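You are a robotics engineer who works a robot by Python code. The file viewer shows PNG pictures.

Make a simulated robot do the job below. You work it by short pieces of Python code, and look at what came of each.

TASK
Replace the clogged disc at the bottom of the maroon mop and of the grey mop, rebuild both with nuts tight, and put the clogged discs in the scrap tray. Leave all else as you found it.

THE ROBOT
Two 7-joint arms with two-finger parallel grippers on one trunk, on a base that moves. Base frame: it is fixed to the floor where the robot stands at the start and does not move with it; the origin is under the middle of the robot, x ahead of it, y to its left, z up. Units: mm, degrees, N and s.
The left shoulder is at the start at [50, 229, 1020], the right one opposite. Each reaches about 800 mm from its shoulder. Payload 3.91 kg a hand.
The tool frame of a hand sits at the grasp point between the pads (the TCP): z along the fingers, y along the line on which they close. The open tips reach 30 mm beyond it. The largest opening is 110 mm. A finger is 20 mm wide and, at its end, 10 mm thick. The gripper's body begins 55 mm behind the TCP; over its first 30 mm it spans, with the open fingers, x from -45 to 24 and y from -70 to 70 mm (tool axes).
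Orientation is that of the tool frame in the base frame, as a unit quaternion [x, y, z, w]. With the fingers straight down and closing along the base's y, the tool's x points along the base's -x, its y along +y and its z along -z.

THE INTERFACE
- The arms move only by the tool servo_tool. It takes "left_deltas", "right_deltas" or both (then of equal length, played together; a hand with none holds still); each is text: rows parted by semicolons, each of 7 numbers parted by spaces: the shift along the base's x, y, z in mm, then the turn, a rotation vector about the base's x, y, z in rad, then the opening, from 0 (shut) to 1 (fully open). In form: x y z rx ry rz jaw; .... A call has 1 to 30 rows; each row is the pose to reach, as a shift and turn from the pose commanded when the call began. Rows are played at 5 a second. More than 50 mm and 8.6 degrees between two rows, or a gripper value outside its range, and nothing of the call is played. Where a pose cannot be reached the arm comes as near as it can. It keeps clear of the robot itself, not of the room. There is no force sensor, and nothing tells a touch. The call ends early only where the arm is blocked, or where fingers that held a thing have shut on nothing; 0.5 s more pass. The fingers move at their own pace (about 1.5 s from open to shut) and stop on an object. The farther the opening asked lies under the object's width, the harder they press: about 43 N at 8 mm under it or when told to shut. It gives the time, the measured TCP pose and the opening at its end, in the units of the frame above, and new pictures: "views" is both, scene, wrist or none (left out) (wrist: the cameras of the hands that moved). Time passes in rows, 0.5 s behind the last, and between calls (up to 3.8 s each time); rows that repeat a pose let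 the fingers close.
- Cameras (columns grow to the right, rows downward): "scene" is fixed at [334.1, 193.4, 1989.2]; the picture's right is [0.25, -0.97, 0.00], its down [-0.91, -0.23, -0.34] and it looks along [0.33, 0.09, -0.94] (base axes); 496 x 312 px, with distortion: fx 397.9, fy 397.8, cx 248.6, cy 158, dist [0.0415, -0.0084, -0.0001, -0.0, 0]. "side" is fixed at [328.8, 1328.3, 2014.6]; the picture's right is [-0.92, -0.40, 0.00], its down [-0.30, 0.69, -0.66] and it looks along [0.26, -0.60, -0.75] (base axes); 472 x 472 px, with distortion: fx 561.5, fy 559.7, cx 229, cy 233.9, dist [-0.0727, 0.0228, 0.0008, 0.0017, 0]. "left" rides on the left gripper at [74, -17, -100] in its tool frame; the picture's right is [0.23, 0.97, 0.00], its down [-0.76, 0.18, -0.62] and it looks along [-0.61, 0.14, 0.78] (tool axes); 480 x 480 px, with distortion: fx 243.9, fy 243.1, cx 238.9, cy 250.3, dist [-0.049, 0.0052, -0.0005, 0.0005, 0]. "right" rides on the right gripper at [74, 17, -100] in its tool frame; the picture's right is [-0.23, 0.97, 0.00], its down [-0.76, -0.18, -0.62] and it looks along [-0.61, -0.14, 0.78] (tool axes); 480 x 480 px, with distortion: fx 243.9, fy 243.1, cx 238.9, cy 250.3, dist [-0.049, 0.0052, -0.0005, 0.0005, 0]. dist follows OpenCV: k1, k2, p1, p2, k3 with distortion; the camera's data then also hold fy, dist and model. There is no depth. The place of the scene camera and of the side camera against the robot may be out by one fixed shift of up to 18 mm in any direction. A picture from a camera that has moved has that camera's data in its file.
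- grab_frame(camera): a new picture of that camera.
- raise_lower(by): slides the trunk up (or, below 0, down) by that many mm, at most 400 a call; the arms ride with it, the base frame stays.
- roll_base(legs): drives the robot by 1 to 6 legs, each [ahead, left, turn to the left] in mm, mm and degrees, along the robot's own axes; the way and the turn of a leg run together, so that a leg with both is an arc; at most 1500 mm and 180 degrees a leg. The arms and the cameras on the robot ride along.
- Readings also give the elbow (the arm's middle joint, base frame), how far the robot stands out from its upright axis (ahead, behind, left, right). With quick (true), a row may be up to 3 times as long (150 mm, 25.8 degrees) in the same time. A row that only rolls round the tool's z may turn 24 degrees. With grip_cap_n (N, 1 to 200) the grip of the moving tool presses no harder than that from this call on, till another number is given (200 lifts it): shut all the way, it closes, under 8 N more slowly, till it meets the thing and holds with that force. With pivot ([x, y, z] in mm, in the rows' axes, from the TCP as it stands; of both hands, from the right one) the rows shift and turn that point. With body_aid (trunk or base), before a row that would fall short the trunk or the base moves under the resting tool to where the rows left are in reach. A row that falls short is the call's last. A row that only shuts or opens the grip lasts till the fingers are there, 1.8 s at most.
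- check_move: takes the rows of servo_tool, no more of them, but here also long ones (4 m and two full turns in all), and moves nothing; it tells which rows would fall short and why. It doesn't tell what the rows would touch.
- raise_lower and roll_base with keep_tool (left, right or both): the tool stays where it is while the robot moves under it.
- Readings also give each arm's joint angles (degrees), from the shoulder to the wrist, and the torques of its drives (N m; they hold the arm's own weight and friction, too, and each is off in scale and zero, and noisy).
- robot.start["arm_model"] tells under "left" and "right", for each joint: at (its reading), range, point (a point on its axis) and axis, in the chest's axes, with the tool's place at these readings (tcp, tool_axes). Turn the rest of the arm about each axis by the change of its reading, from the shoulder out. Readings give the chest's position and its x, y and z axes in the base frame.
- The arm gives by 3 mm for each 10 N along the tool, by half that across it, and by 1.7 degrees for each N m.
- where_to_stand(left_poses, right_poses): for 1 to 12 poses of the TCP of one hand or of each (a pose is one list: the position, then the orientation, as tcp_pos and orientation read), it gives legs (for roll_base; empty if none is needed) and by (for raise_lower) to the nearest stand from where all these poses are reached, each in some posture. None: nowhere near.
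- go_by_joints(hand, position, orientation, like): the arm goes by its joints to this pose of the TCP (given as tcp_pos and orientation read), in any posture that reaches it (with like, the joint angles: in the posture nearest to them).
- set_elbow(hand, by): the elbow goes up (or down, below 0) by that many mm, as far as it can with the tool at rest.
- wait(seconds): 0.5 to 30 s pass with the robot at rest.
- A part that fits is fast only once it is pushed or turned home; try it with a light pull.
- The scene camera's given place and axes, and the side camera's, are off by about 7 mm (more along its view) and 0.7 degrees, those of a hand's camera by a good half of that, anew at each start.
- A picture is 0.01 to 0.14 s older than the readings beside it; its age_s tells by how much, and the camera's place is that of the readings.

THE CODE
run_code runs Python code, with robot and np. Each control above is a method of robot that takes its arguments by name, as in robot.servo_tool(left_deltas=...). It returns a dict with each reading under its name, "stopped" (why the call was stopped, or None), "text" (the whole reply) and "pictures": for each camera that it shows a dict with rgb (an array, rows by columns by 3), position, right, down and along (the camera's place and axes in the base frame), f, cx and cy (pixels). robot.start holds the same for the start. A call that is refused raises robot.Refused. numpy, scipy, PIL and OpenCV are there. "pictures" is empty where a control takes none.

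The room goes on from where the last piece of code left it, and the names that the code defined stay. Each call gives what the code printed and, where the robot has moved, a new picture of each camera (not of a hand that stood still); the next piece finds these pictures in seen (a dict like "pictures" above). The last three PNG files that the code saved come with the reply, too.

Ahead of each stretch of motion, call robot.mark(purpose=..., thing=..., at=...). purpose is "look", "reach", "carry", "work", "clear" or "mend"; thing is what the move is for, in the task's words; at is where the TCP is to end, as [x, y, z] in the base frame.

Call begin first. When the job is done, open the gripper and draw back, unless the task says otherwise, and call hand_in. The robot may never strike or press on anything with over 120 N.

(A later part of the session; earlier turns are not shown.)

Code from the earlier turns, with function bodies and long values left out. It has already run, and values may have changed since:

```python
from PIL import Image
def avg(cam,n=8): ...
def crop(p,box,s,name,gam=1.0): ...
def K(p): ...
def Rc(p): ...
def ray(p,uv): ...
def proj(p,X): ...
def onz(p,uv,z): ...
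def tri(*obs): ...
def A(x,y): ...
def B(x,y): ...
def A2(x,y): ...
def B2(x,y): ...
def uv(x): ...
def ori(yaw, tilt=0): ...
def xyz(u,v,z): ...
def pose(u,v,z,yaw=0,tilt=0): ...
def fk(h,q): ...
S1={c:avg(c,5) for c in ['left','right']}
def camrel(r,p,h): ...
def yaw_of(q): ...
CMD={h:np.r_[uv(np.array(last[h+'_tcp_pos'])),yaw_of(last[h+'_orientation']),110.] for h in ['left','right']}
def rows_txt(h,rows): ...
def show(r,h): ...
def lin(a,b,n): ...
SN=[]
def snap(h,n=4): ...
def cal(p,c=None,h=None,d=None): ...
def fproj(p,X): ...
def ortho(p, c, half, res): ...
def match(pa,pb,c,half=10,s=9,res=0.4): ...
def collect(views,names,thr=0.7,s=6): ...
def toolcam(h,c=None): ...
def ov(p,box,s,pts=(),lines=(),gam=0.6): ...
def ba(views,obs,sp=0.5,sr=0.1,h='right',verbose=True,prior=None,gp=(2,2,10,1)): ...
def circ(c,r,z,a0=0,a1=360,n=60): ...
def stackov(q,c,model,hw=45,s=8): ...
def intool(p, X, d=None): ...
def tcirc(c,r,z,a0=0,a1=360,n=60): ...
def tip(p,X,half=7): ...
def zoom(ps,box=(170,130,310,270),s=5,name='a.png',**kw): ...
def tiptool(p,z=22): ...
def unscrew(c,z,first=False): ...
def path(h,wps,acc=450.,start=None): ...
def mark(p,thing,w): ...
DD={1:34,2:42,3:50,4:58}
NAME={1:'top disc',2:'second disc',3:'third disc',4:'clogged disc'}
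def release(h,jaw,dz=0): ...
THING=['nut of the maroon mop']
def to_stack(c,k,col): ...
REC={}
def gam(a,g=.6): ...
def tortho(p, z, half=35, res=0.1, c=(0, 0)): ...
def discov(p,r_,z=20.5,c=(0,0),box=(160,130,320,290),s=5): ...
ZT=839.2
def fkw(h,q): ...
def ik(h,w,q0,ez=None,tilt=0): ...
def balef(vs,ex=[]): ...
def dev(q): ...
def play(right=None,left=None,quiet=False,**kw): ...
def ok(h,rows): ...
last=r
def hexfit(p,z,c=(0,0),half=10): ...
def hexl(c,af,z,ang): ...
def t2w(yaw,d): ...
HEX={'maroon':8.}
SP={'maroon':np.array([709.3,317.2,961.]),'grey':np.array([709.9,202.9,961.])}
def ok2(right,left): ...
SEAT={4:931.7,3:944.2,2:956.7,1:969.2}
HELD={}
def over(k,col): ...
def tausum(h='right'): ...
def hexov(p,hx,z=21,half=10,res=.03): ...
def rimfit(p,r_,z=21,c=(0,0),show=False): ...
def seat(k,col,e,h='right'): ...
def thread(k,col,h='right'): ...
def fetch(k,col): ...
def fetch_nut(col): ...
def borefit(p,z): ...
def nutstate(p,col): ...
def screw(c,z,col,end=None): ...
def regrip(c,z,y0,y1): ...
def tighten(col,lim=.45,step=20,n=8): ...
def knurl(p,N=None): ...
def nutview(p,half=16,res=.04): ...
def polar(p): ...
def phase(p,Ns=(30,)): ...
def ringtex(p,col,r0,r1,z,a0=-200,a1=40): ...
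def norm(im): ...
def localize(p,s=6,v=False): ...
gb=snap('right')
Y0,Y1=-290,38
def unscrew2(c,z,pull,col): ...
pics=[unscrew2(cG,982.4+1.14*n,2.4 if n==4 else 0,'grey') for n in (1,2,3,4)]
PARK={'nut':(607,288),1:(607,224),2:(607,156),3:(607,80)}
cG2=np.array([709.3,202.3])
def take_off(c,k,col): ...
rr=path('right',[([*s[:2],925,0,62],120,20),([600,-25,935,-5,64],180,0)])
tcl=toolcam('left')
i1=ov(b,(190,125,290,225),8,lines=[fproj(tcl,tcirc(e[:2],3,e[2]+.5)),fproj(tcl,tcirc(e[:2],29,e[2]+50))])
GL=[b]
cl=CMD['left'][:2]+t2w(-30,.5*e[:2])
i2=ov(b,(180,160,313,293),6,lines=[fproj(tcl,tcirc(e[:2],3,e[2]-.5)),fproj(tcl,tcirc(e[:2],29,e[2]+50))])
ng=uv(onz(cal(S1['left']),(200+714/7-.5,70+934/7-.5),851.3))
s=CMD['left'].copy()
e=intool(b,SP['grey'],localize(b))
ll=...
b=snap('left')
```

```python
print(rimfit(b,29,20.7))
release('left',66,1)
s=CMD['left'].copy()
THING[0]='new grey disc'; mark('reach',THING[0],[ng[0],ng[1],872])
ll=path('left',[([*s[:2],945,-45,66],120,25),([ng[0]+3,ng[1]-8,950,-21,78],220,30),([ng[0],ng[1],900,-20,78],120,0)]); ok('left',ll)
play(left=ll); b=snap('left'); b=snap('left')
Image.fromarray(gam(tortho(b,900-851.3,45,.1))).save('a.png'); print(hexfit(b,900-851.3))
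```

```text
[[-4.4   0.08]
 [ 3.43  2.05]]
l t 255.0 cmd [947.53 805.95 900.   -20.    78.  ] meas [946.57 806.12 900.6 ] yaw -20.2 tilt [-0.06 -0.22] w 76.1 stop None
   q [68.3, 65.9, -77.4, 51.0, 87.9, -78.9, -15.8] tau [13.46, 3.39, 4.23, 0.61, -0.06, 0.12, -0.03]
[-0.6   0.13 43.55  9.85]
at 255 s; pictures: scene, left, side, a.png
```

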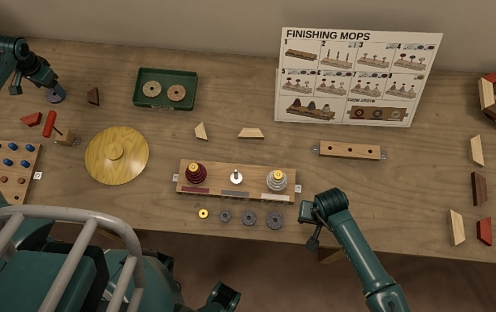

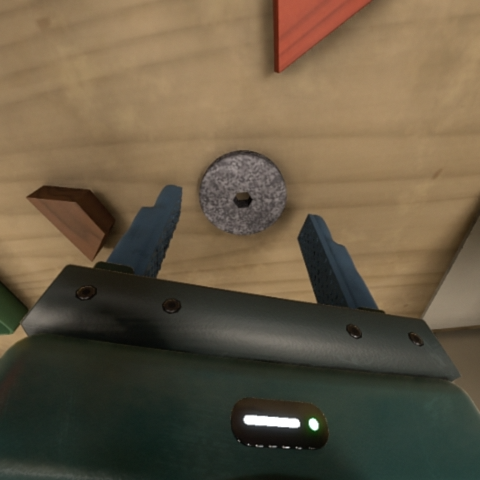

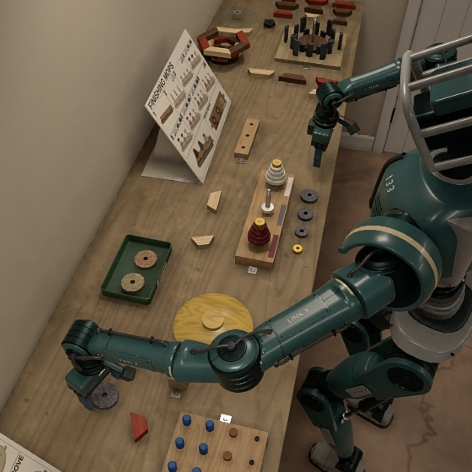

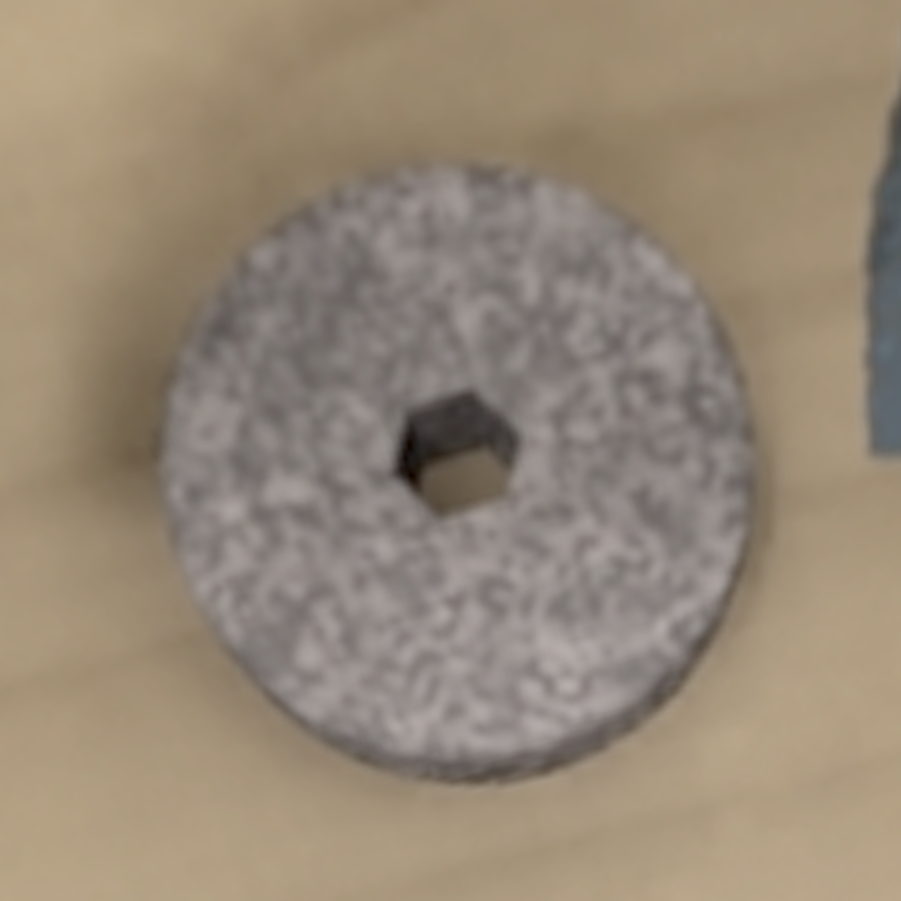

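```python
def hexb(p,z,**k):
    q=dict(p); q['rgb']=p['rgb'][...,::-1].copy(); return hexfit(q,z,**k)
print(hexb(b,900-851.3))
cl=CMD['left'][:2]+t2w(-20,[.4,-.6])
rows=path('left',[([*cl,872.3,-20,70],70,0)]); g=rows[-1].copy(); g[4]=0
play(left=rows+[g]); b=snap('left',6); hx=hexb(b,21); print(hx,rimfit(b,29).ravel(),hexb(GL[-1],20.7))
HELD['hx']=hx; HELD['p']=b
Image.fromarray(np.hstack([hexov(b,hx),hexov(GL[-1],hexb(GL[-1],21))])).save('a.png')
```

```text
[ 0.26 -0.44 47.01 11.31]
l t 256.8 cmd [946.95 805.52 872.3  -20.     0.  ] meas [946.7 805.7 871.7] yaw -20.2 tilt [-0.17 -0.19] w 58.1 stop None
   q [67.0, 63.9, -80.8, 47.8, 90.6, -74.9, -17.2] tau [14.15, 3.46, 4.04, 0.1, 0.05, 0.04, -0.09]
[ 0.33  0.08 48.15 11.35] [ 0.09 -0.01  1.62  0.08] [-1.36 -0.07 35.69 11.46]
at 257 s; pictures: scene, left, side, a.png
```

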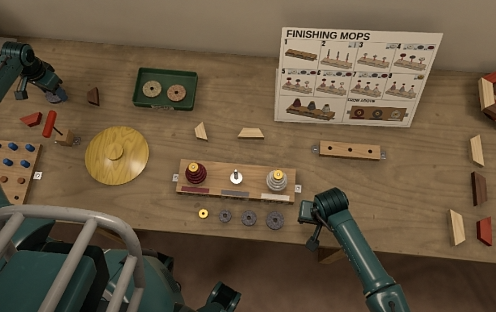

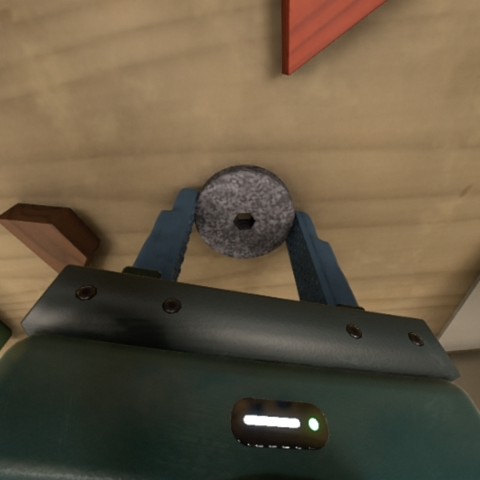

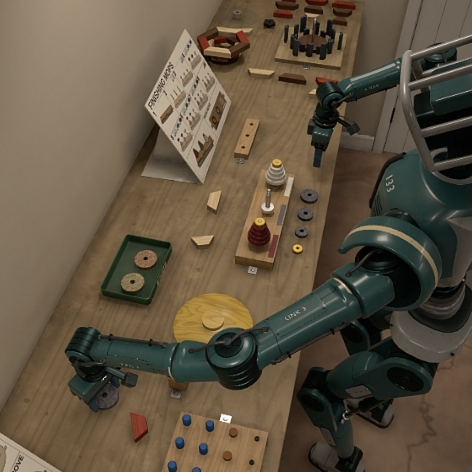

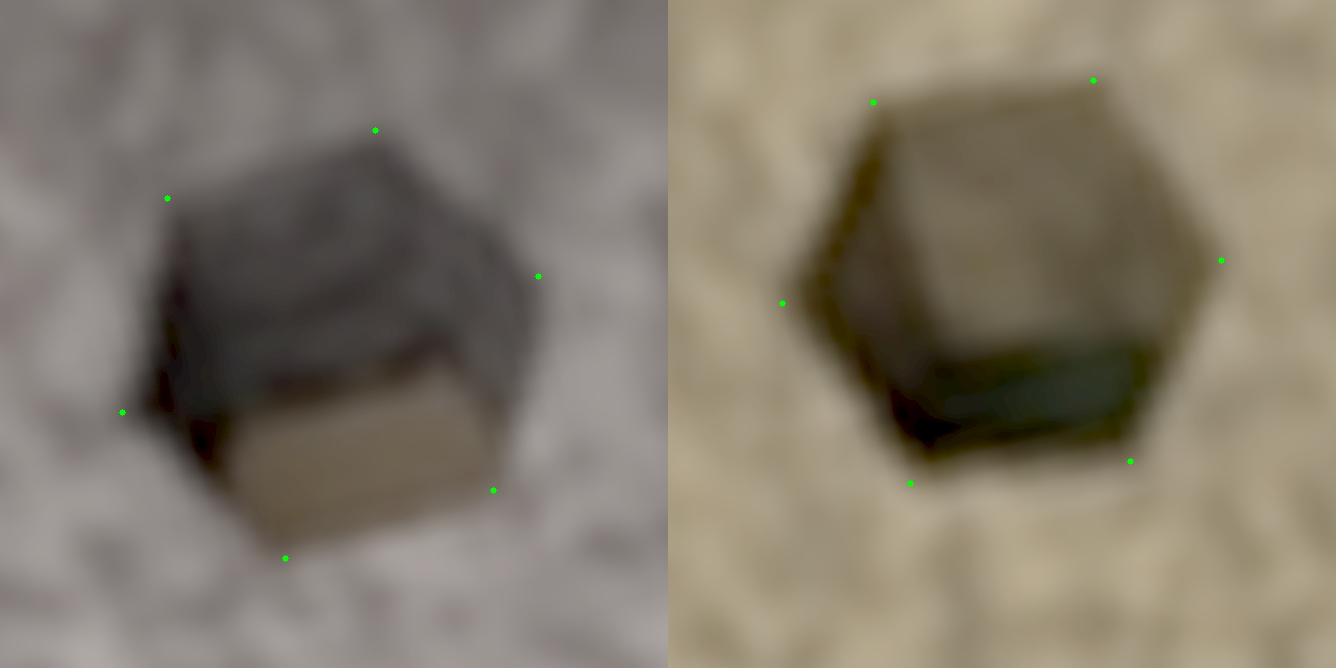

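```python
HELD['hx']=np.array([.85,-.1,47.6,11.3]); hx=HELD['hx']; yaw=HEX['grey']-hx[2]
s=CMD['left'].copy(); c=np.array([709.0,201.8])-t2w(yaw,hx[:2])
mark('carry',THING[0],[*c,932])
ll=path('left',[([*s[:2],1005,-20,0],160,50),([*c,1028,yaw,0],220,18),([*c,1000,yaw,0],80,0)]); ok('left',ll)
play(left=ll); p=snap('left'); e=intool(p,SP['grey'],localize(p)); print('spindle',e); HELD['err']=e[:2]-hx[:2]; HELD['tau']=tausum('left')
q=thread(4,'grey','left')
zoom([p,HELD['p2'],q],(170,140,310,300),4)
```

```text
l t 261.8 cmd [ 709.7   201.31 1000.    -41.8     0.  ] meas [709.85 201.57 999.8 ] yaw -41.8 tilt [-0.15 -0.05] w 58.1 stop None
   q [83.5, 5.5, -83.3, 82.7, 83.0, -95.1, 54.7] tau [18.12, -0.12, 5.49, 1.65, -0.02, 0.13, -0.02]
  loc 14 [-0.1   1.27 -0.12 -0.21  0.07  0.16] 8.1
spindle [ 1.18  0.04 38.17]
  loc 14 [-1.13 -0.11 -0.38 -0.26  0.03  0.01] 8.2
spindle [ 0.85 -0.08 18.26] ([1.17, -0.39, 18.26], 6.67) err [-0.    0.02] dtau 0.25
l t 263.7 cmd [709.59 201.58 973.5  -41.8    0.  ] meas [709.84 200.86 973.  ] yaw -41.8 tilt [-0.26 -0.  ] w 58.1 stop None
   q [81.0, 5.6, -84.8, 82.4, 80.8, -92.9, 54.3] tau [18.29, -0.88, 5.51, 1.55, 0.01, 0.11, -0.1]
  loc 14 [ 0.13  0.95 -0.68 -0.2   0.05  0.11] 7.6
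spindle [ 0.93 -0.17 12.02] dtau 0.18999999999999773
l t 265.2 cmd [709.54 201.58 930.2  -41.8    0.  ] meas [709.93 202.06 931.3 ] yaw -41.9 tilt [-0.2  -0.16] w 58.1 stop None
   q [77.6, 5.4, -88.2, 80.9, 77.9, -88.6, 53.6] tau [16.33, -0.37, 4.77, 1.35, -0.01, 0.13, -0.18]
  loc 13 [-0.15  1.19 -0.73 -0.24  0.05 -0.01] 12.4
spindle [  0.81  -0.64 -29.83] tcp z 931.1657018959472 dtau -2.5100000000000016
at 265 s; pictures: scene, left, side, a.png
```

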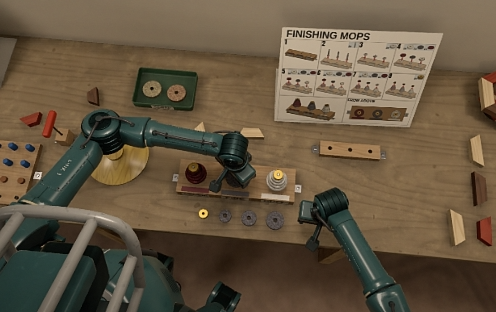

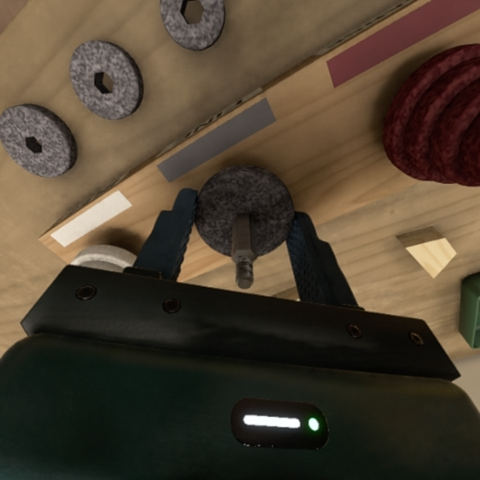

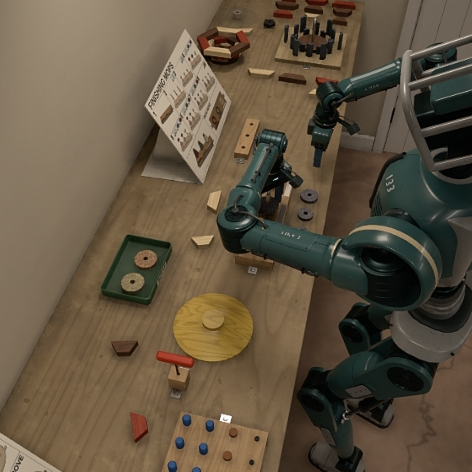

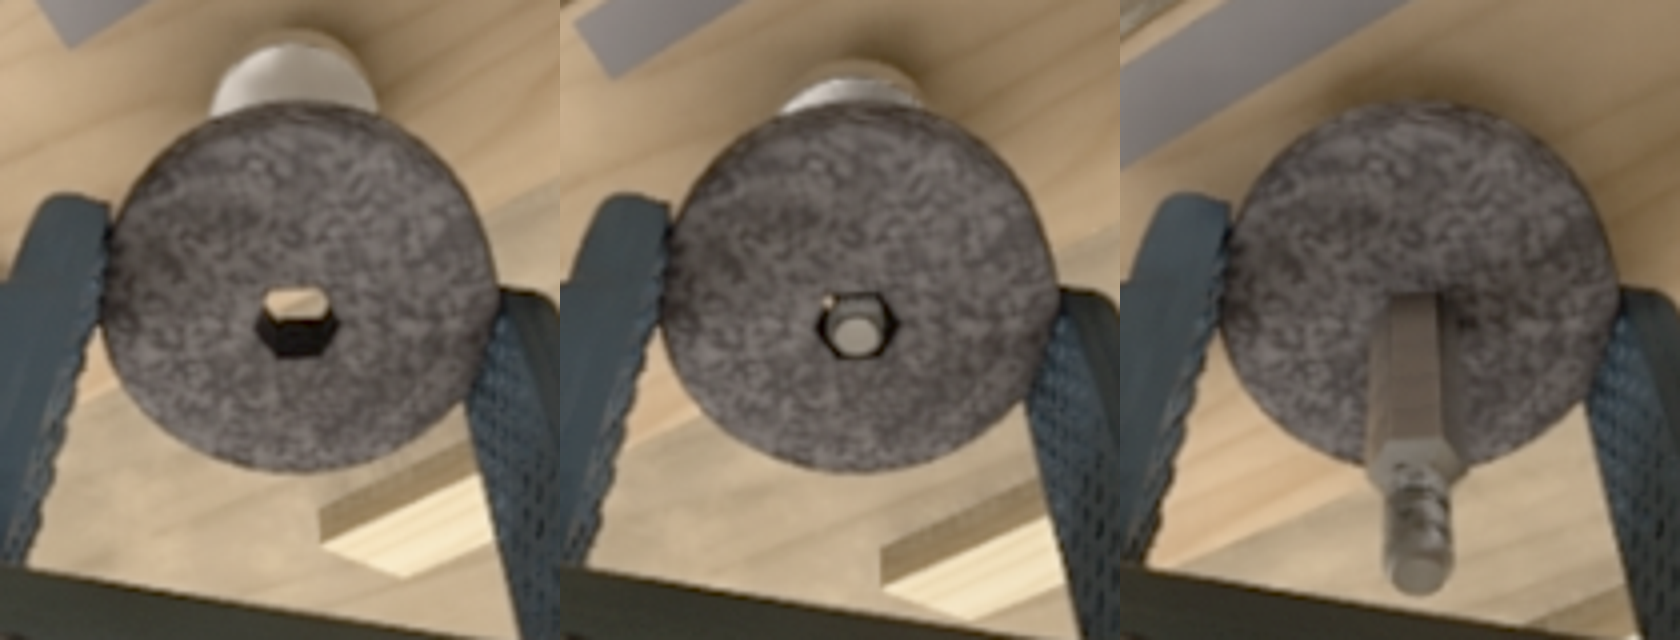

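```python
for k in (1,2,3): print(intool(REC['grey',k,'on'],SP['grey'],localize(REC['grey',k,'on'])))
def pick(k,col):
    j=DD[k]+14; p=snap('right'); hv=hexb(p,890-851.3); print('hover',hv)
    assert np.abs(hv[:2]).max()<5 and 10<hv[3]<12.3
    c=CMD['right'][:2]+t2w(0,.8*(hv[:2]-[.2,0]))
    rows=path('right',[([*c,872,0,j-3],60,0)]); g=rows[-1].copy(); g[4]=0
    play(right=rows+[g]); p=snap('right'); hx=hexb(p,21); rf=rimfit(p,DD[k]/2); print('held',hx,rf.ravel())
    assert abs(last['right_width']-DD[k])<2.5 and 10<hx[3]<12.3
    hx[:2]=(hx[:2]+rf.mean(0))/2; hx[2]=hv[2]+.5*((hx[2]-hv[2]+30)%60-30); HELD['hx']=hx; HELD['p']=p
def fetch(k,col):
    s=CMD['right'].copy(); u_,v_=PARK[k]; j=DD[k]+14; THING[0]='%s of the %s mop'%(NAME[k],col); d=s[:2]-[u_,v_]
    mark('reach',THING[0],[u_,v_,872])
    play(right=path('right',[([*s[:2],1012,s[3],s[4]],130,16),([u_+.12*d[0],v_+.12*d[1],1002,0,j],220,45),([u_,v_,890,0,j],170,0)]),quiet=True)
    pick(k,col)
release('left',70,1)
s=CMD['left'].copy()
ll=path('left',[([*s[:2],1025,s[3],70],130,22),([720,560,1070,-20,100],220,0)])
rr=path('right',[([*PARK[3],925,0,64],120,20),([*PARK[3],890,0,64],90,0)]); rr=[CMD['right'].copy()]*max(0,len(ll)-len(rr))+rr
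ok2(rr,ll)
THING[0]='third disc of the grey mop'; mark('reach',THING[0],[*PARK[3],872])
play(right=rr,left=ll)
pick(3,'grey'); p=over(3,'grey'); q=thread(3,'grey')
zoom([HELD['p'],HELD['p2'],q],(170,140,310,300),4)
```

```text
loc 15 [-0.35  0.19 -1.52  0.03  0.04 -0.09] 12.1
[ 0.26 -0.15  9.36]
  loc 12 [ 0.2   1.06  0.04 -0.12 -0.   -0.12] 9.9
[ 0.39 -0.89 -3.56]
  loc 10 [ 0.08  0.77  0.85 -0.02 -0.   -0.08] 6.8
[  0.07  -0.79 -16.27]
r t 269.5 cmd [607.  80. 890.   0.  64.] meas [607.48  79.75 890.9 ] yaw -0.2 tilt [0. 0.] w 65.4 stop None
   q [87.0, 49.3, -109.2, 114.7, -101.3, 71.4, -132.2] tau [11.15, -0.01, 5.24, 0.93, 0.19, -0.18, 0.1]
l t 269.5 cmd [ 720.  560. 1070.  -20.  100.] meas [ 719.9   559.23 1070.  ] yaw -20.1 tilt [0.14 0.08] w 100.4 stop None
   q [84.2, 74.4, -69.9, 129.4, 98.0, -102.2, 55.5] tau [10.04, 0.15, 4.58, -0.97, -0.01, 0.01, -0.02]
hover [ 0.09  1.44  5.21 11.35]
r t 271.9 cmd [607.09  81.15 872.     0.     0.  ] meas [607.97  80.89 873.5 ] yaw -0.2 tilt [0. 0.] w 49.8 stop None
   q [84.8, 48.4, -109.9, 113.3, -103.3, 69.7, -131.8] tau [11.6, 0.24, 5.45, 0.99, 0.22, -0.14, 0.06]
held [ 0.12 -0.13  5.97 11.32] [-0.04  0.15  0.61 -0.22]
r t 274.5 cmd [ 709.8   202.18 1000.      0.21    0.  ] meas [709.66 202.21 999.9 ] yaw 0.4 tilt [0. 0.] w 49.8 stop None
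   q [96.3, 22.0, -99.3, 96.4, -85.0, 82.5, -126.7] tau [14.26, 0.86, 5.86, -0.72, 0.21, -0.18, 0.07]
  loc 19 [-0.83 -0.14 -0.36 -0.15  0.05 -0.01] 12.2
spindle [ 0.18 -1.05 38.97] bore [ 0.2  -0.08]
  loc 16 [-0.09  1.25  0.12 -0.05  0.1  -0.09] 9.4
spindle [ 0.81 -0.2  18.89] ([0.06, -0.26, 18.89], 6.35) err [ 0.61 -0.12] dtau 0.31999999999999673
r t 276.6 cmd [709.22 201.29 973.5    0.21   0.  ] meas [709.87 201.06 973.6 ] yaw 0.4 tilt [-0.02 -0.23] w 49.8 stop None
   q [93.8, 21.8, -100.9, 95.9, -87.4, 80.3, -126.7] tau [14.11, 0.78, 6.5, -0.68, 0.17, -0.19, 0.05]
  loc 15 [ 0.07  0.5   0.57 -0.08  0.06 -0.14] 9.8
spindle [ 0.67  0.53 13.38] dtau 0.48999999999999844
r t 277.9 cmd [708.99 201.59 942.7    0.21   0.  ] meas [709.06 201.7  945.  ] yaw 0.4 tilt [-0.02 -0.23] w 49.8 stop None
   q [90.9, 21.2, -102.6, 95.1, -90.3, 77.7, -126.5] tau [12.63, 0.7, 5.25, -0.35, 0.09, -0.3, 0.0]
  loc 10 [-0.72  1.1  -0.21 -0.06  0.09 -0.07] 8.6
spindle [  0.29  -0.41 -16.08] tcp z 944.9184251631216 dtau -2.2399999999999984
at 278 s; pictures: scene, right, left, side, a.png
```

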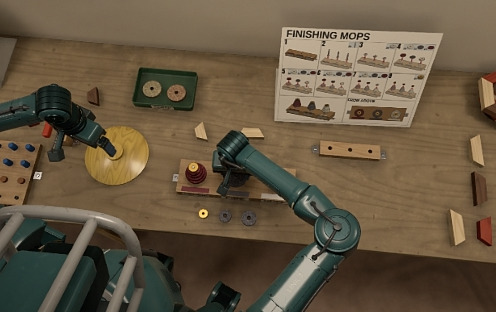

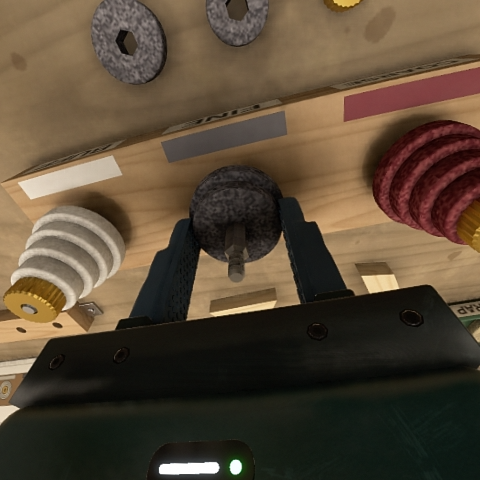

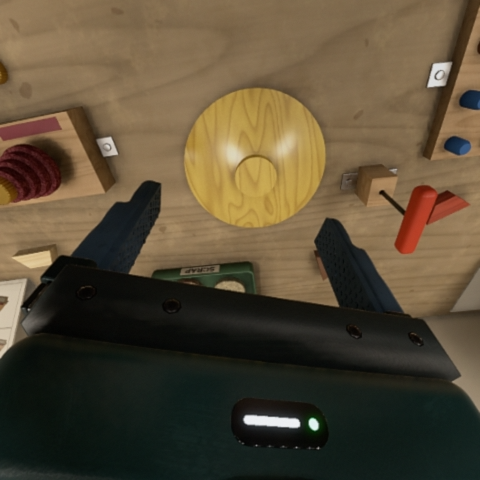

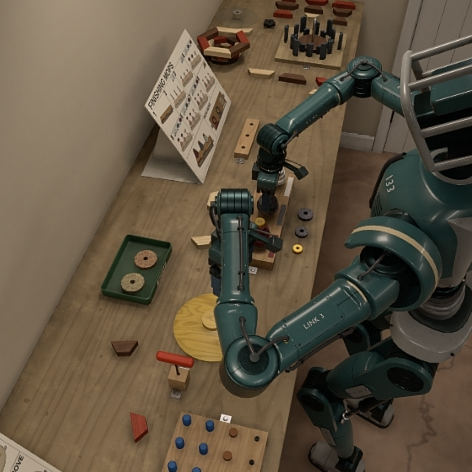

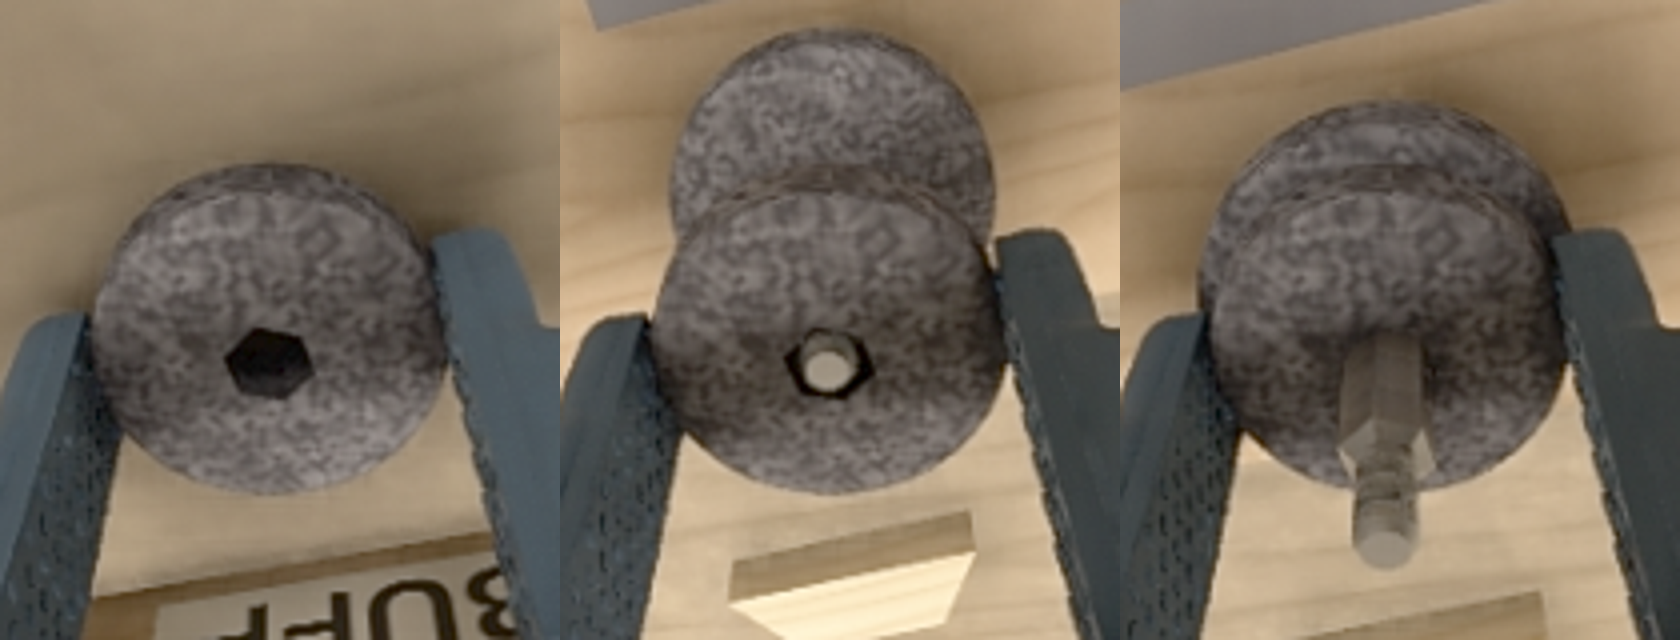

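```python
out=[]
for k in (2,1):
    assert -6<tausum()-HELD['tau']
    release('right',DD[k+1]+12,1)
    fetch(k,'grey'); p=over(k,'grey'); q=thread(k,'grey'); out.append(q)
zoom(out+[REC['grey',1,'on']],(170,140,310,300),4)
```

```text
hover [-0.41 -0.09  7.3  11.51]
r t 283.5 cmd [607.49 155.93 872.     0.     0.  ] meas [607.56 156.17 871.8 ] yaw -0.1 tilt [-0.23  0.02] w 42.1 stop None
   q [85.3, 36.8, -111.5, 115.3, -104.3, 70.0, -118.1] tau [12.06, 0.79, 5.45, 0.88, 0.27, -0.18, 0.08]
held [ 0.27 -0.15  6.39 11.38] [-0.17 -0.03  0.76 -0.15]
r t 285.9 cmd [ 709.88  202.22 1000.     -1.05    0.  ] meas [709.87 201.06 999.9 ] yaw -1.1 tilt [-0.23  0.02] w 42.1 stop None
   q [96.8, 21.8, -99.9, 96.1, -84.3, 82.2, -125.6] tau [13.96, 0.81, 6.12, -0.4, 0.19, -0.23, 0.1]
  loc 19 [ 0.36  0.63 -1.19 -0.06 -0.03 -0.06] 12.9
spindle [ 0.59 -0.37 39.51] bore [ 0.28 -0.12]
  loc 16 [-0.2  -0.67 -0.78 -0.1   0.01 -0.14] 9.3
spindle [ 0.53 -0.99 19.44] ([0.01, -0.84, 19.44], 6.2) err [ 0.25 -0.87] dtau 0.3599999999999959
r t 288.0 cmd [709.36 201.16 973.5   -1.05   0.  ] meas [709.69 201.19 976.3 ] yaw -1.1 tilt [-0.1   0.12] w 42.1 stop None
   q [94.5, 21.6, -101.2, 95.7, -86.6, 80.1, -125.5] tau [11.52, -0.32, 4.78, -0.83, 0.09, -0.21, 0.09]
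  loc 16 [-1.36  0.47  0.94 -0.06  0.02 -0.04] 10.2
spindle [ 0.73  0.16 16.42] dtau -3.780000000000001
Traceback (most recent call last):
  File "code70", line 6, in <module>
    fetch(k,'grey'); p=over(k,'grey'); q=thread(k,'grey'); out.append(q)
                                         ~~~~~~^^^^^^^^^^
  File "code47", line 17, in thread
    assert tausum(h)-HELD['tau']>-2.5
           ^^^^^^^^^^^^^^^^^^^^^^^^^^
AssertionError
at 288 s; pictures: scene, right, side
```

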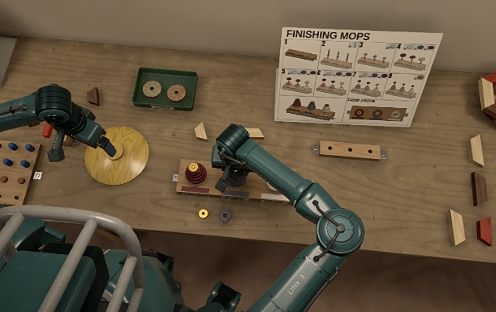

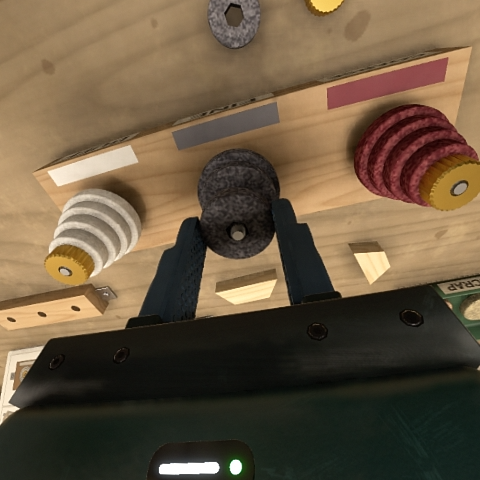

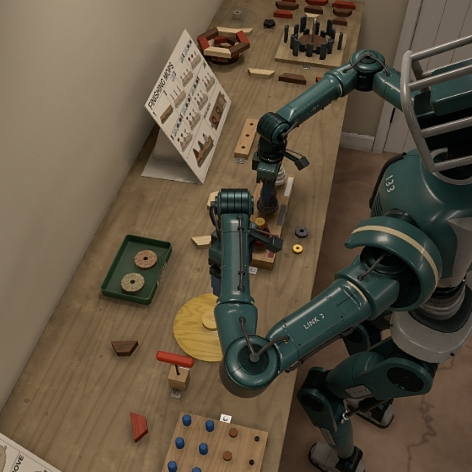

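```python
pj=SN[-1]; print(tiptool(pj,16.42),HELD['hx'])
ok_=[q for q in SN if q['hand']=='right' and 971.9<q['cmd'][2]<973.6 and q['cmd'][4]==0 and q['r']['t']>95]
for q in ok_:
    col='maroon' if q['cmd'][1]>260 else 'grey'; e=intool(q,SP[col],localize(q)); print(q['r']['t'],e,tiptool(q,e[2]))
Image.fromarray(np.hstack([hexov(HELD['p'],HELD['hx']),hexov(HELD['p2'],HELD['hx']),hexov(pj,HELD['hx'])])).save('a.png')
```

```text
([-0.17, 0.36, 16.42], 6.27) [ 0.28 -0.12  6.85 11.38]
  loc 11 [-0.34 -0.69  0.74  0.01  0.02 -0.1 ] 7.7
98.7 [ 1.1  -0.37 11.9 ] ([2.28, 0.22, 11.9], 7.55)
  loc 11 [-0.55 -0.99  0.04 -0.    0.03  0.03] 7.1
111.0 [ 1.21 -0.47 16.45] ([1.2, -0.27, 16.45], 6.75)
  loc 11 [-0.28  0.49 -0.72  0.07  0.09  0.  ] 7.3
112.0 [ 0.98 -0.19 11.93] ([1.47, -0.18, 11.93], 7.55)
  loc 10 [-0.08 -0.24  0.09  0.04  0.01  0.01] 7.8
122.9 [ 0.79  0.08 13.03] ([1.15, 0.02, 13.03], 7.12)
  loc 12 [ 0.34 -0.26  1.38  0.04 -0.03  0.03] 9.1
133.4 [ 0.8  -0.4  12.97] ([1.27, 0.08, 12.97], 6.87)
  loc 15 [ 0.07  0.5   0.57 -0.08  0.06 -0.14] 9.8
276.6 [ 0.67  0.53 13.38] ([-0.58, 0.26, 13.38], 6.36)
  loc 16 [-1.36  0.47  0.94 -0.06  0.02 -0.04] 10.2
288.0 [ 0.73  0.16 16.42] ([-0.17, 0.36, 16.42], 6.28)
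at 288 s; pictures: none, as the robot has not moved
```

```python
s=CMD['right'].copy(); c=s[:2]+t2w(s[3],[.25,.5])
mark('mend',THING[0],[*c,SEAT[2]])
play(right=[[*c,977.6,s[3],0],[*c,976.5,s[3],0],[*c,973.3,s[3],0]])
p=snap('right'); e=intool(p,SP['grey'],localize(p)); print('spindle',e,tiptool(p,e[2]),'dtau',tausum()-HELD['tau'])
assert tausum()-HELD['tau']>-2.5
q=seat(2,'grey',e); zoom([q],(170,140,310,300),5)
```

```text
r t 288.9 cmd [709.12 201.67 973.3   -1.05   0.  ] meas [710.91 201.8  974.5 ] yaw -1.1 tilt [-0.23  0.02] w 42.1 stop None
   q [94.2, 21.5, -101.4, 95.8, -86.9, 80.0, -125.3] tau [14.29, -0.05, 6.19, -0.79, 0.15, -0.21, 0.04]
  loc 16 [ 0.57  0.35 -1.34 -0.09 -0.   -0.1 ] 11.2
spindle [ 0.55 -0.46 13.3 ] ([-0.24, -0.35, 13.3], 6.46) dtau 0.3999999999999986
r t 289.9 cmd [708.98 201.5  955.2   -1.05   0.  ] meas [709.49 201.22 957.5 ] yaw -1.1 tilt [-0.23  0.02] w 42.1 stop None
   q [92.5, 21.4, -102.4, 95.4, -88.6, 78.5, -125.2] tau [11.96, 0.08, 4.8, -0.67, 0.15, -0.36, -0.04]
  loc 13 [ 0.75  0.82  0.51 -0.1   0.06  0.01] 11.4
spindle [-0.08  0.01 -3.61] tcp z 957.3905277299478 dtau -3.3200000000000003
at 290 s; pictures: scene, right, side, a.png
```

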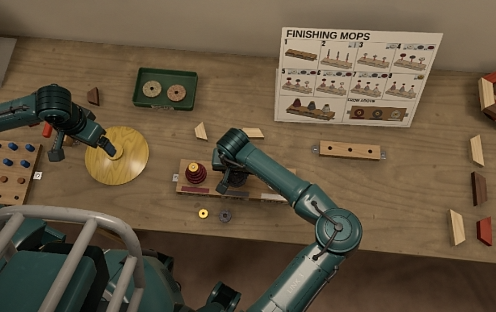

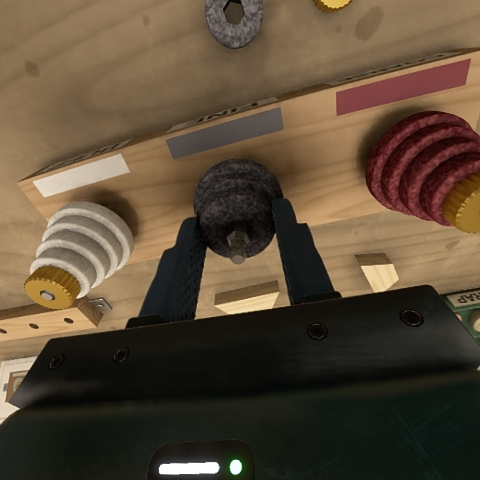

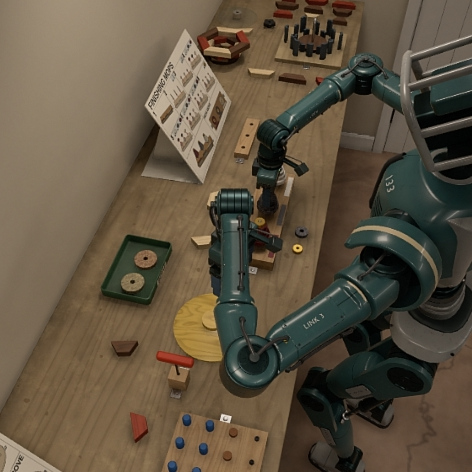

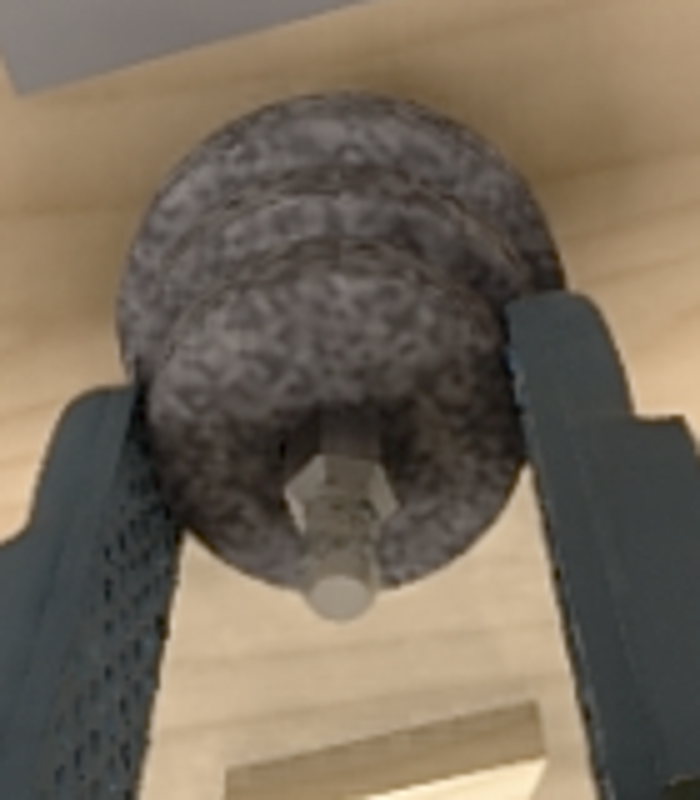

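```python
def over(k,col):
    hx=HELD['hx']; yaw=(HEX[col]-hx[2]+30)%60-30; s=CMD['right'].copy()
    c=np.array([708.9,201.5])-t2w(yaw,hx[:2]); d=c-s[:2]
    mark('carry',THING[0],[*c,SEAT[k]])
    play(right=path('right',[([*s[:2],915,0,0],150,15),([*(s[:2]+.12*d),1014,yaw*.6,0],220,45),([*c,1020,yaw,0],190,16),([*c,1000,yaw,0],80,0)]))
    p=snap('right'); e=intool(p,SP[col],localize(p)); print('spindle',e,'bore',hx[:2]); HELD['err']=.6*(e[:2]-hx[:2]); HELD['tau']=tausum(); return p
release('right',54,1)
fetch(1,'grey'); p=over(1,'grey'); q=thread(1,'grey')
zoom([q,REC['grey',1,'on']],(170,140,310,300),5)
```

```text
hover [ 0.74  1.5   6.72 11.44]
r t 294.6 cmd [606.56 225.2  872.     0.     0.  ] meas [606.96 226.   874.  ] yaw -0.1 tilt [-0.02 -0.23] w 34.2 stop None
   q [84.9, 24.8, -111.1, 114.6, -104.7, 71.2, -106.8] tau [12.07, -0.04, 5.28, 0.86, 0.19, -0.1, 0.05]
held [-0.13 -0.17  6.07 11.45] [-0.35  0.    0.6  -0.29]
r t 297.0 cmd [ 708.9   201.66 1000.     -0.6     0.  ] meas [709.54 200.91 999.2 ] yaw -0.6 tilt [ 0.1  -0.12] w 34.1 stop None
   q [96.8, 22.0, -100.0, 96.6, -84.6, 82.0, -125.8] tau [14.11, -0.34, 5.99, -1.02, 0.17, -0.16, 0.1]
  loc 19 [-0.66  0.79  0.68 -0.07  0.03 -0.02] 12.9
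spindle [-0.32  0.03 39.06] bore [-0.   -0.16]
  loc 16 [ 0.52  0.85  0.01 -0.04 -0.02 -0.1 ] 9.3
spindle [-0.12 -0.17 19.04] ([-0.56, -0.11, 19.04], 6.17) err [-0.11 -0.01] dtau 0.35999999999999943
r t 298.9 cmd [709.17 201.73 973.5   -0.6    0.  ] meas [708.37 202.42 972.9 ] yaw -0.6 tilt [ 0.1  -0.12] w 34.1 stop None
   q [94.3, 21.7, -101.6, 96.2, -87.2, 79.7, -125.5] tau [14.09, 0.11, 6.19, -0.79, 0.14, -0.21, 0.08]
  loc 15 [ 0.52  1.09 -0.4   0.06  0.04 -0.09] 11.4
spindle [-0.26 -0.21 13.06] dtau 0.17999999999999972
r t 299.5 cmd [709.29 201.7  967.7   -0.6    0.  ] meas [709.11 202.   969.3 ] yaw -0.6 tilt [ 0.1  -0.12] w 34.1 stop None
   q [93.9, 21.6, -101.8, 96.1, -87.7, 79.3, -125.5] tau [12.76, -0.04, 5.19, -0.43, 0.12, -0.26, 0.05]
  loc 14 [-0.34  1.36 -0.14 -0.05  0.09 -0.17] 13.4
spindle [ 0.08 -0.02  8.99] tcp z 969.9925833251745 dtau -2.150000000000002
at 300 s; pictures: scene, right, side, a.png
```

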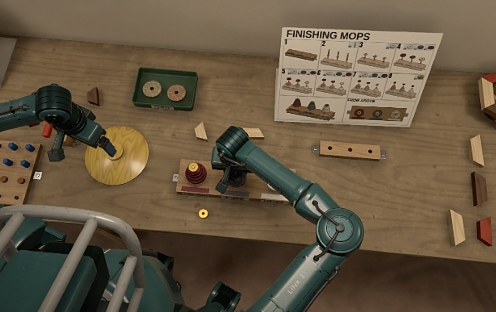

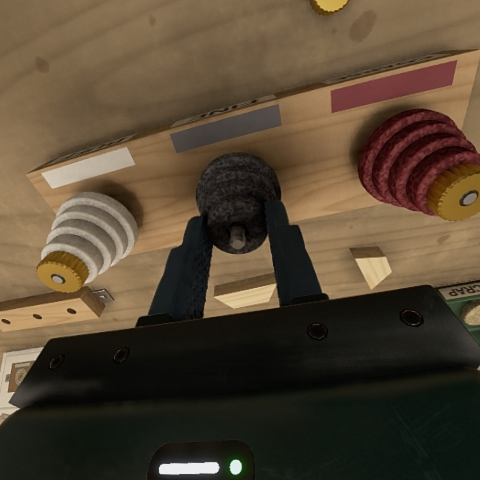

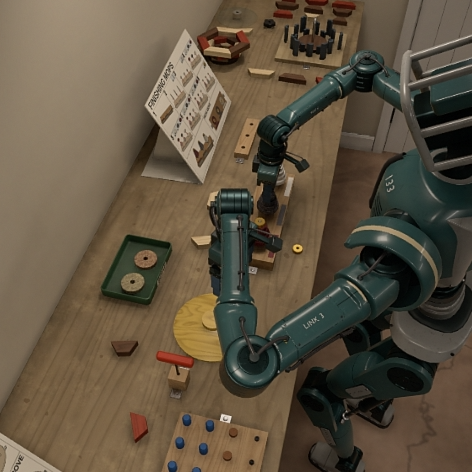

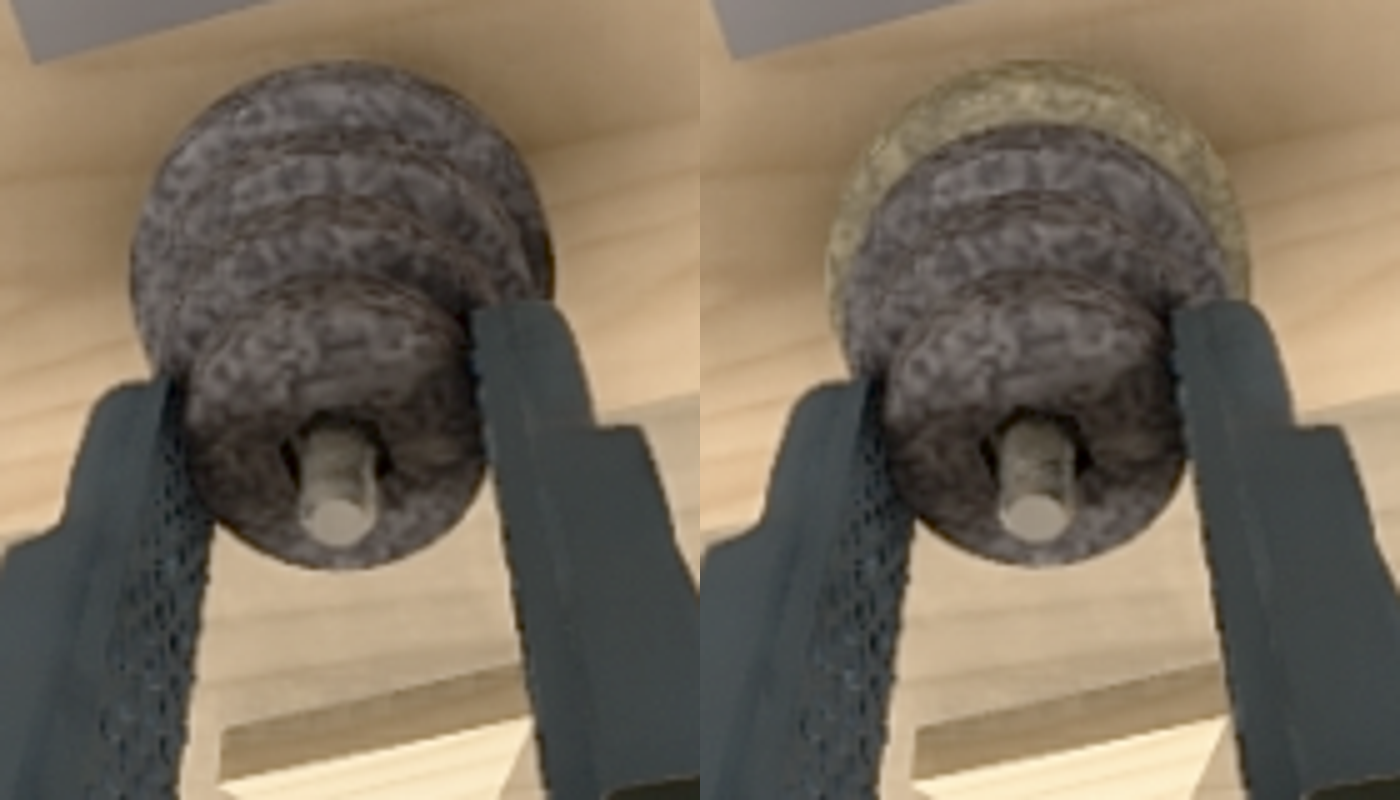

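```python
# offset between the nut's bore and the located spindle, from the threaded pictures
off=np.mean([intool(q,SP['grey'],localize(q))[:2]-borefit(q,22)[:2] for q in [gb]+pics[:3]],0); print('off',off)
release('right',46,1)
p=fetch_nut('grey'); e=intool(p,SP['grey'],localize(p)); err=e[:2]-borefit(p,22)[:2]-off; print('err',err); assert np.abs(err).max()<2.5
s=CMD['right'].copy(); c=s[:2]+t2w(s[3],.85*err)
play(right=[[*c,996,s[3],0],[*c,993.5,s[3],0],[*c,990,s[3],0],[*c,986.5,s[3],0]])
p=snap('right'); e=intool(p,SP['grey'],localize(p)); print(e,borefit(p,22),'dtau',tausum()-HELD['tau'])
zoom([p],(190,160,290,260),8)
```

```text
loc 12 [ 0.47  0.1   0.16 -0.05 -0.09 -0.09] 8.3
  loc 12 [-0.23  0.1   0.29 -0.03 -0.03 -0.18] 9.3
  loc 12 [-0.14  1.58  0.22 -0.02 -0.04 -0.12] 10.0
  loc 12 [-1.18  0.41 -0.64 -0.07  0.   -0.45] 12.5
off [-0.3  -0.03]
hover [-0.45 -0.18 50.73  7.87]
r t 304.5 cmd [607.41 287.84 872.     0.     0.  ] meas [608.16 287.74 872.3 ] yaw -0.1 tilt [-0.01 -0.11] w 24.9 stop None
   q [85.1, 13.1, -111.3, 110.6, -102.9, 71.1, -99.3] tau [12.05, -0.44, 5.62, 0.74, 0.25, -0.12, 0.06]
held [-0.27 -0.32 33.02  7.94]
r t 307.1 cmd [708.99 202.09 997.    38.     0.  ] meas [709.72 201.39 996.3 ] yaw 37.8 tilt [-0.03  0.11] w 24.9 stop None
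   q [95.7, 22.2, -99.1, 96.4, -85.4, 82.5, -164.2] tau [14.12, 0.55, 6.18, -0.69, 0.13, -0.2, 0.11]
  loc 13 [-1.03  0.98 -0.56 -0.08  0.   -0.05] 9.7
spindle [-0.07 -0.32 36.94] bore [-0.27 -0.32] [-0.27 -0.27 45.52  8.03]
  loc 13 [-1.03  0.98 -0.56 -0.08  0.   -0.05] 9.7
err [ 0.07 -0.15]
r t 308.1 cmd [709.02 201.95 986.5   38.     0.  ] meas [710.12 201.93 987.  ] yaw 37.7 tilt [-0.06  0.22] w 24.9 stop None
   q [94.7, 22.1, -99.7, 96.3, -86.5, 81.6, -164.1] tau [14.09, -0.11, 5.85, -0.89, 0.35, 0.02, 0.08]
  loc 13 [ 0.15  0.58  0.84 -0.05 -0.07 -0.11] 10.8
[-0.19 -0.   26.55] [ 0.07 -0.21 48.24  7.67] dtau -0.35999999999999943
at 308 s; pictures: scene, right, side, a.png
```

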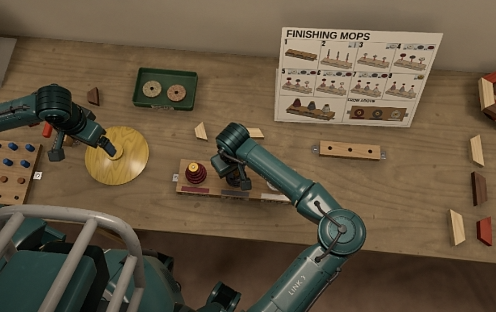

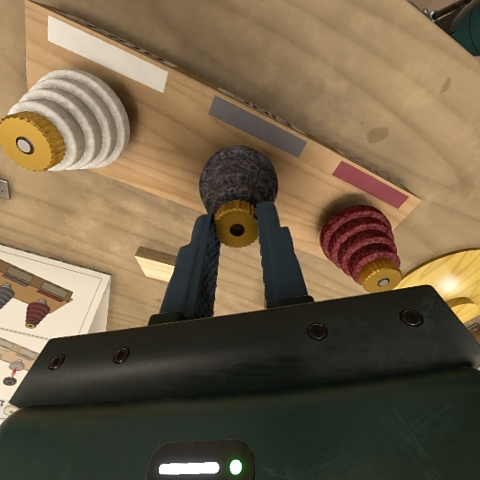

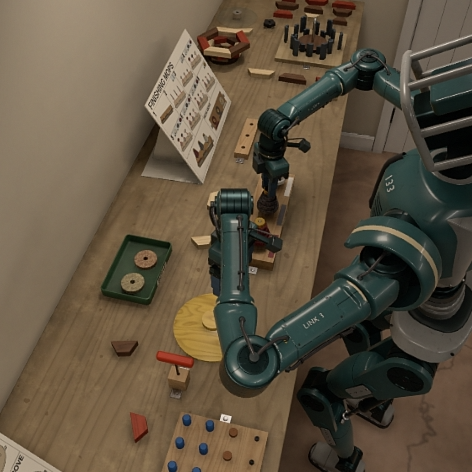

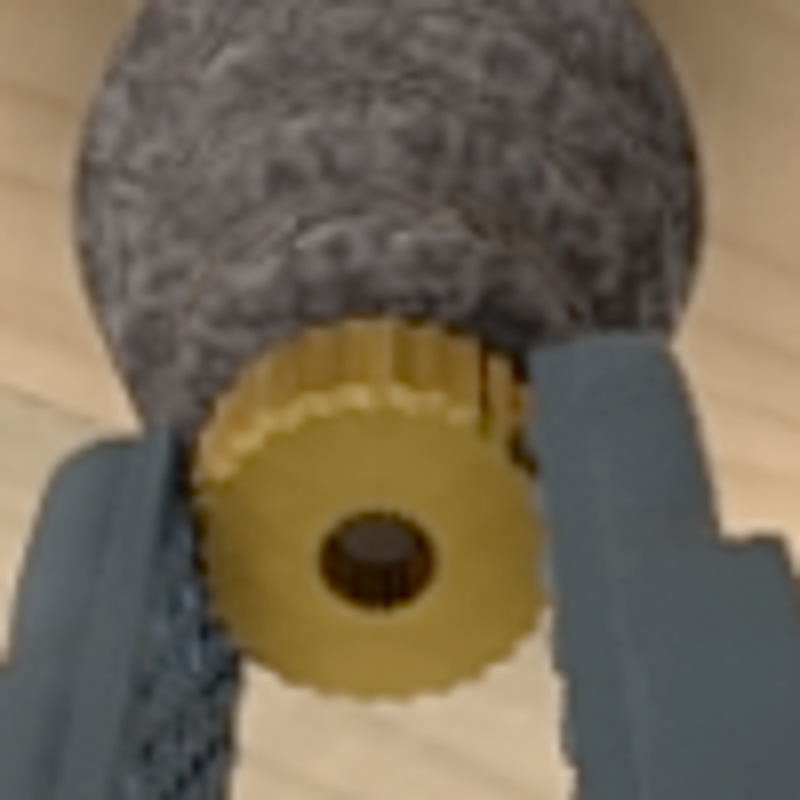

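```python
s=CMD['right'].copy(); cG=np.array([709.1,201.9])
mark('work',THING[0],[*cG,982])
rows=lin(s,[*cG,985.4,Y0,0],14)
for i,w in enumerate(rows): w[2]-=1.3*min(1,(i+1)/5)
play(right=rows); p=snap('right'); nutstate(p,'grey')
sunk=lambda p:(tiptool(p,22)[0][0]-borefit(p,22)[0])/.62
assert 1.5<sunk(p)<3.0
gp=[p]
for z in (985.4,984.3,983.2):
    gp.append(screw(cG,z,'grey'))
    if last['right_joint torques'][6]>.3 or sunk(gp[-1])>sunk(gp[-2])-.5: break
zoom(gp,(190,160,290,260),4)
```

```text
r t 311.3 cmd [ 709.1  201.9  984.1 -290.     0. ] meas [709.69 201.19 985.6 ] yaw 69.9 tilt [0.26 0.02] w 24.9 stop None
   q [105.1, 19.0, -113.1, 96.4, -77.3, 70.9, 162.6] tau [13.21, 0.07, 4.37, -1.09, 0.27, 0.02, 0.09]
  loc 16 [ 0.72  0.09 -0.78 -0.13 -0.05 -0.04] 10.9
  spindle [ 0.23 -0.27 25.05] bore [ 0.18 -0.31] nut top 964.13 tip sunk 2.39 tau7 0.09
r t 318.4 cmd [ 709.1   201.9   983.96 -290.      0.  ] meas [709.43 202.05 984.3 ] yaw 69.9 tilt [0.2  0.12] w 25.0 stop None
   q [104.1, 19.4, -112.2, 96.4, -78.1, 71.6, 162.7] tau [14.74, 0.33, 5.62, -1.42, 0.22, -0.17, 0.12]
  loc 16 [ 0.42  0.33  0.67 -0.02 -0.04 -0.01] 11.3
  spindle [-0.02 -0.19 23.52] bore [-0.48 -0.31] nut top 963.26 tip sunk 1.66 tau7 0.12
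r t 325.7 cmd [ 709.1   201.9   982.86 -290.      0.  ] meas [709.47 201.73 983.1 ] yaw 70.0 tilt [ 0.06 -0.1 ] w 25.3 stop None
   q [103.9, 19.4, -111.9, 96.4, -78.4, 71.9, 162.6] tau [14.65, 0.16, 5.77, -1.61, 0.33, -0.18, 0.08]
  loc 16 [ 0.14  0.73 -0.7  -0.06 -0.04 -0.02] 12.5
  spindle [ 0.25 -0.16 22.65] bore [-0.1 -0.3] nut top 962.22 tip sunk 0.62 tau7 0.08
r t 333.2 cmd [ 709.1   201.9   981.76 -290.      0.  ] meas [709.72 202.6  982.8 ] yaw 69.9 tilt [ 0.16 -0.04] w 25.8 stop None
   q [103.5, 19.5, -111.6, 96.3, -78.8, 72.1, 162.9] tau [13.55, -0.33, 4.73, -1.46, 0.38, -0.09, 0.12]
  loc 16 [ 0.13  0.72 -0.77 -0.06 -0.04  0.01] 12.0
  spindle [ 0.01 -0.29 22.  ] bore [-0.13 -0.21] nut top 961.23 tip sunk -0.36 tau7 0.12
at 333 s; pictures: scene, right, side, a.png
```

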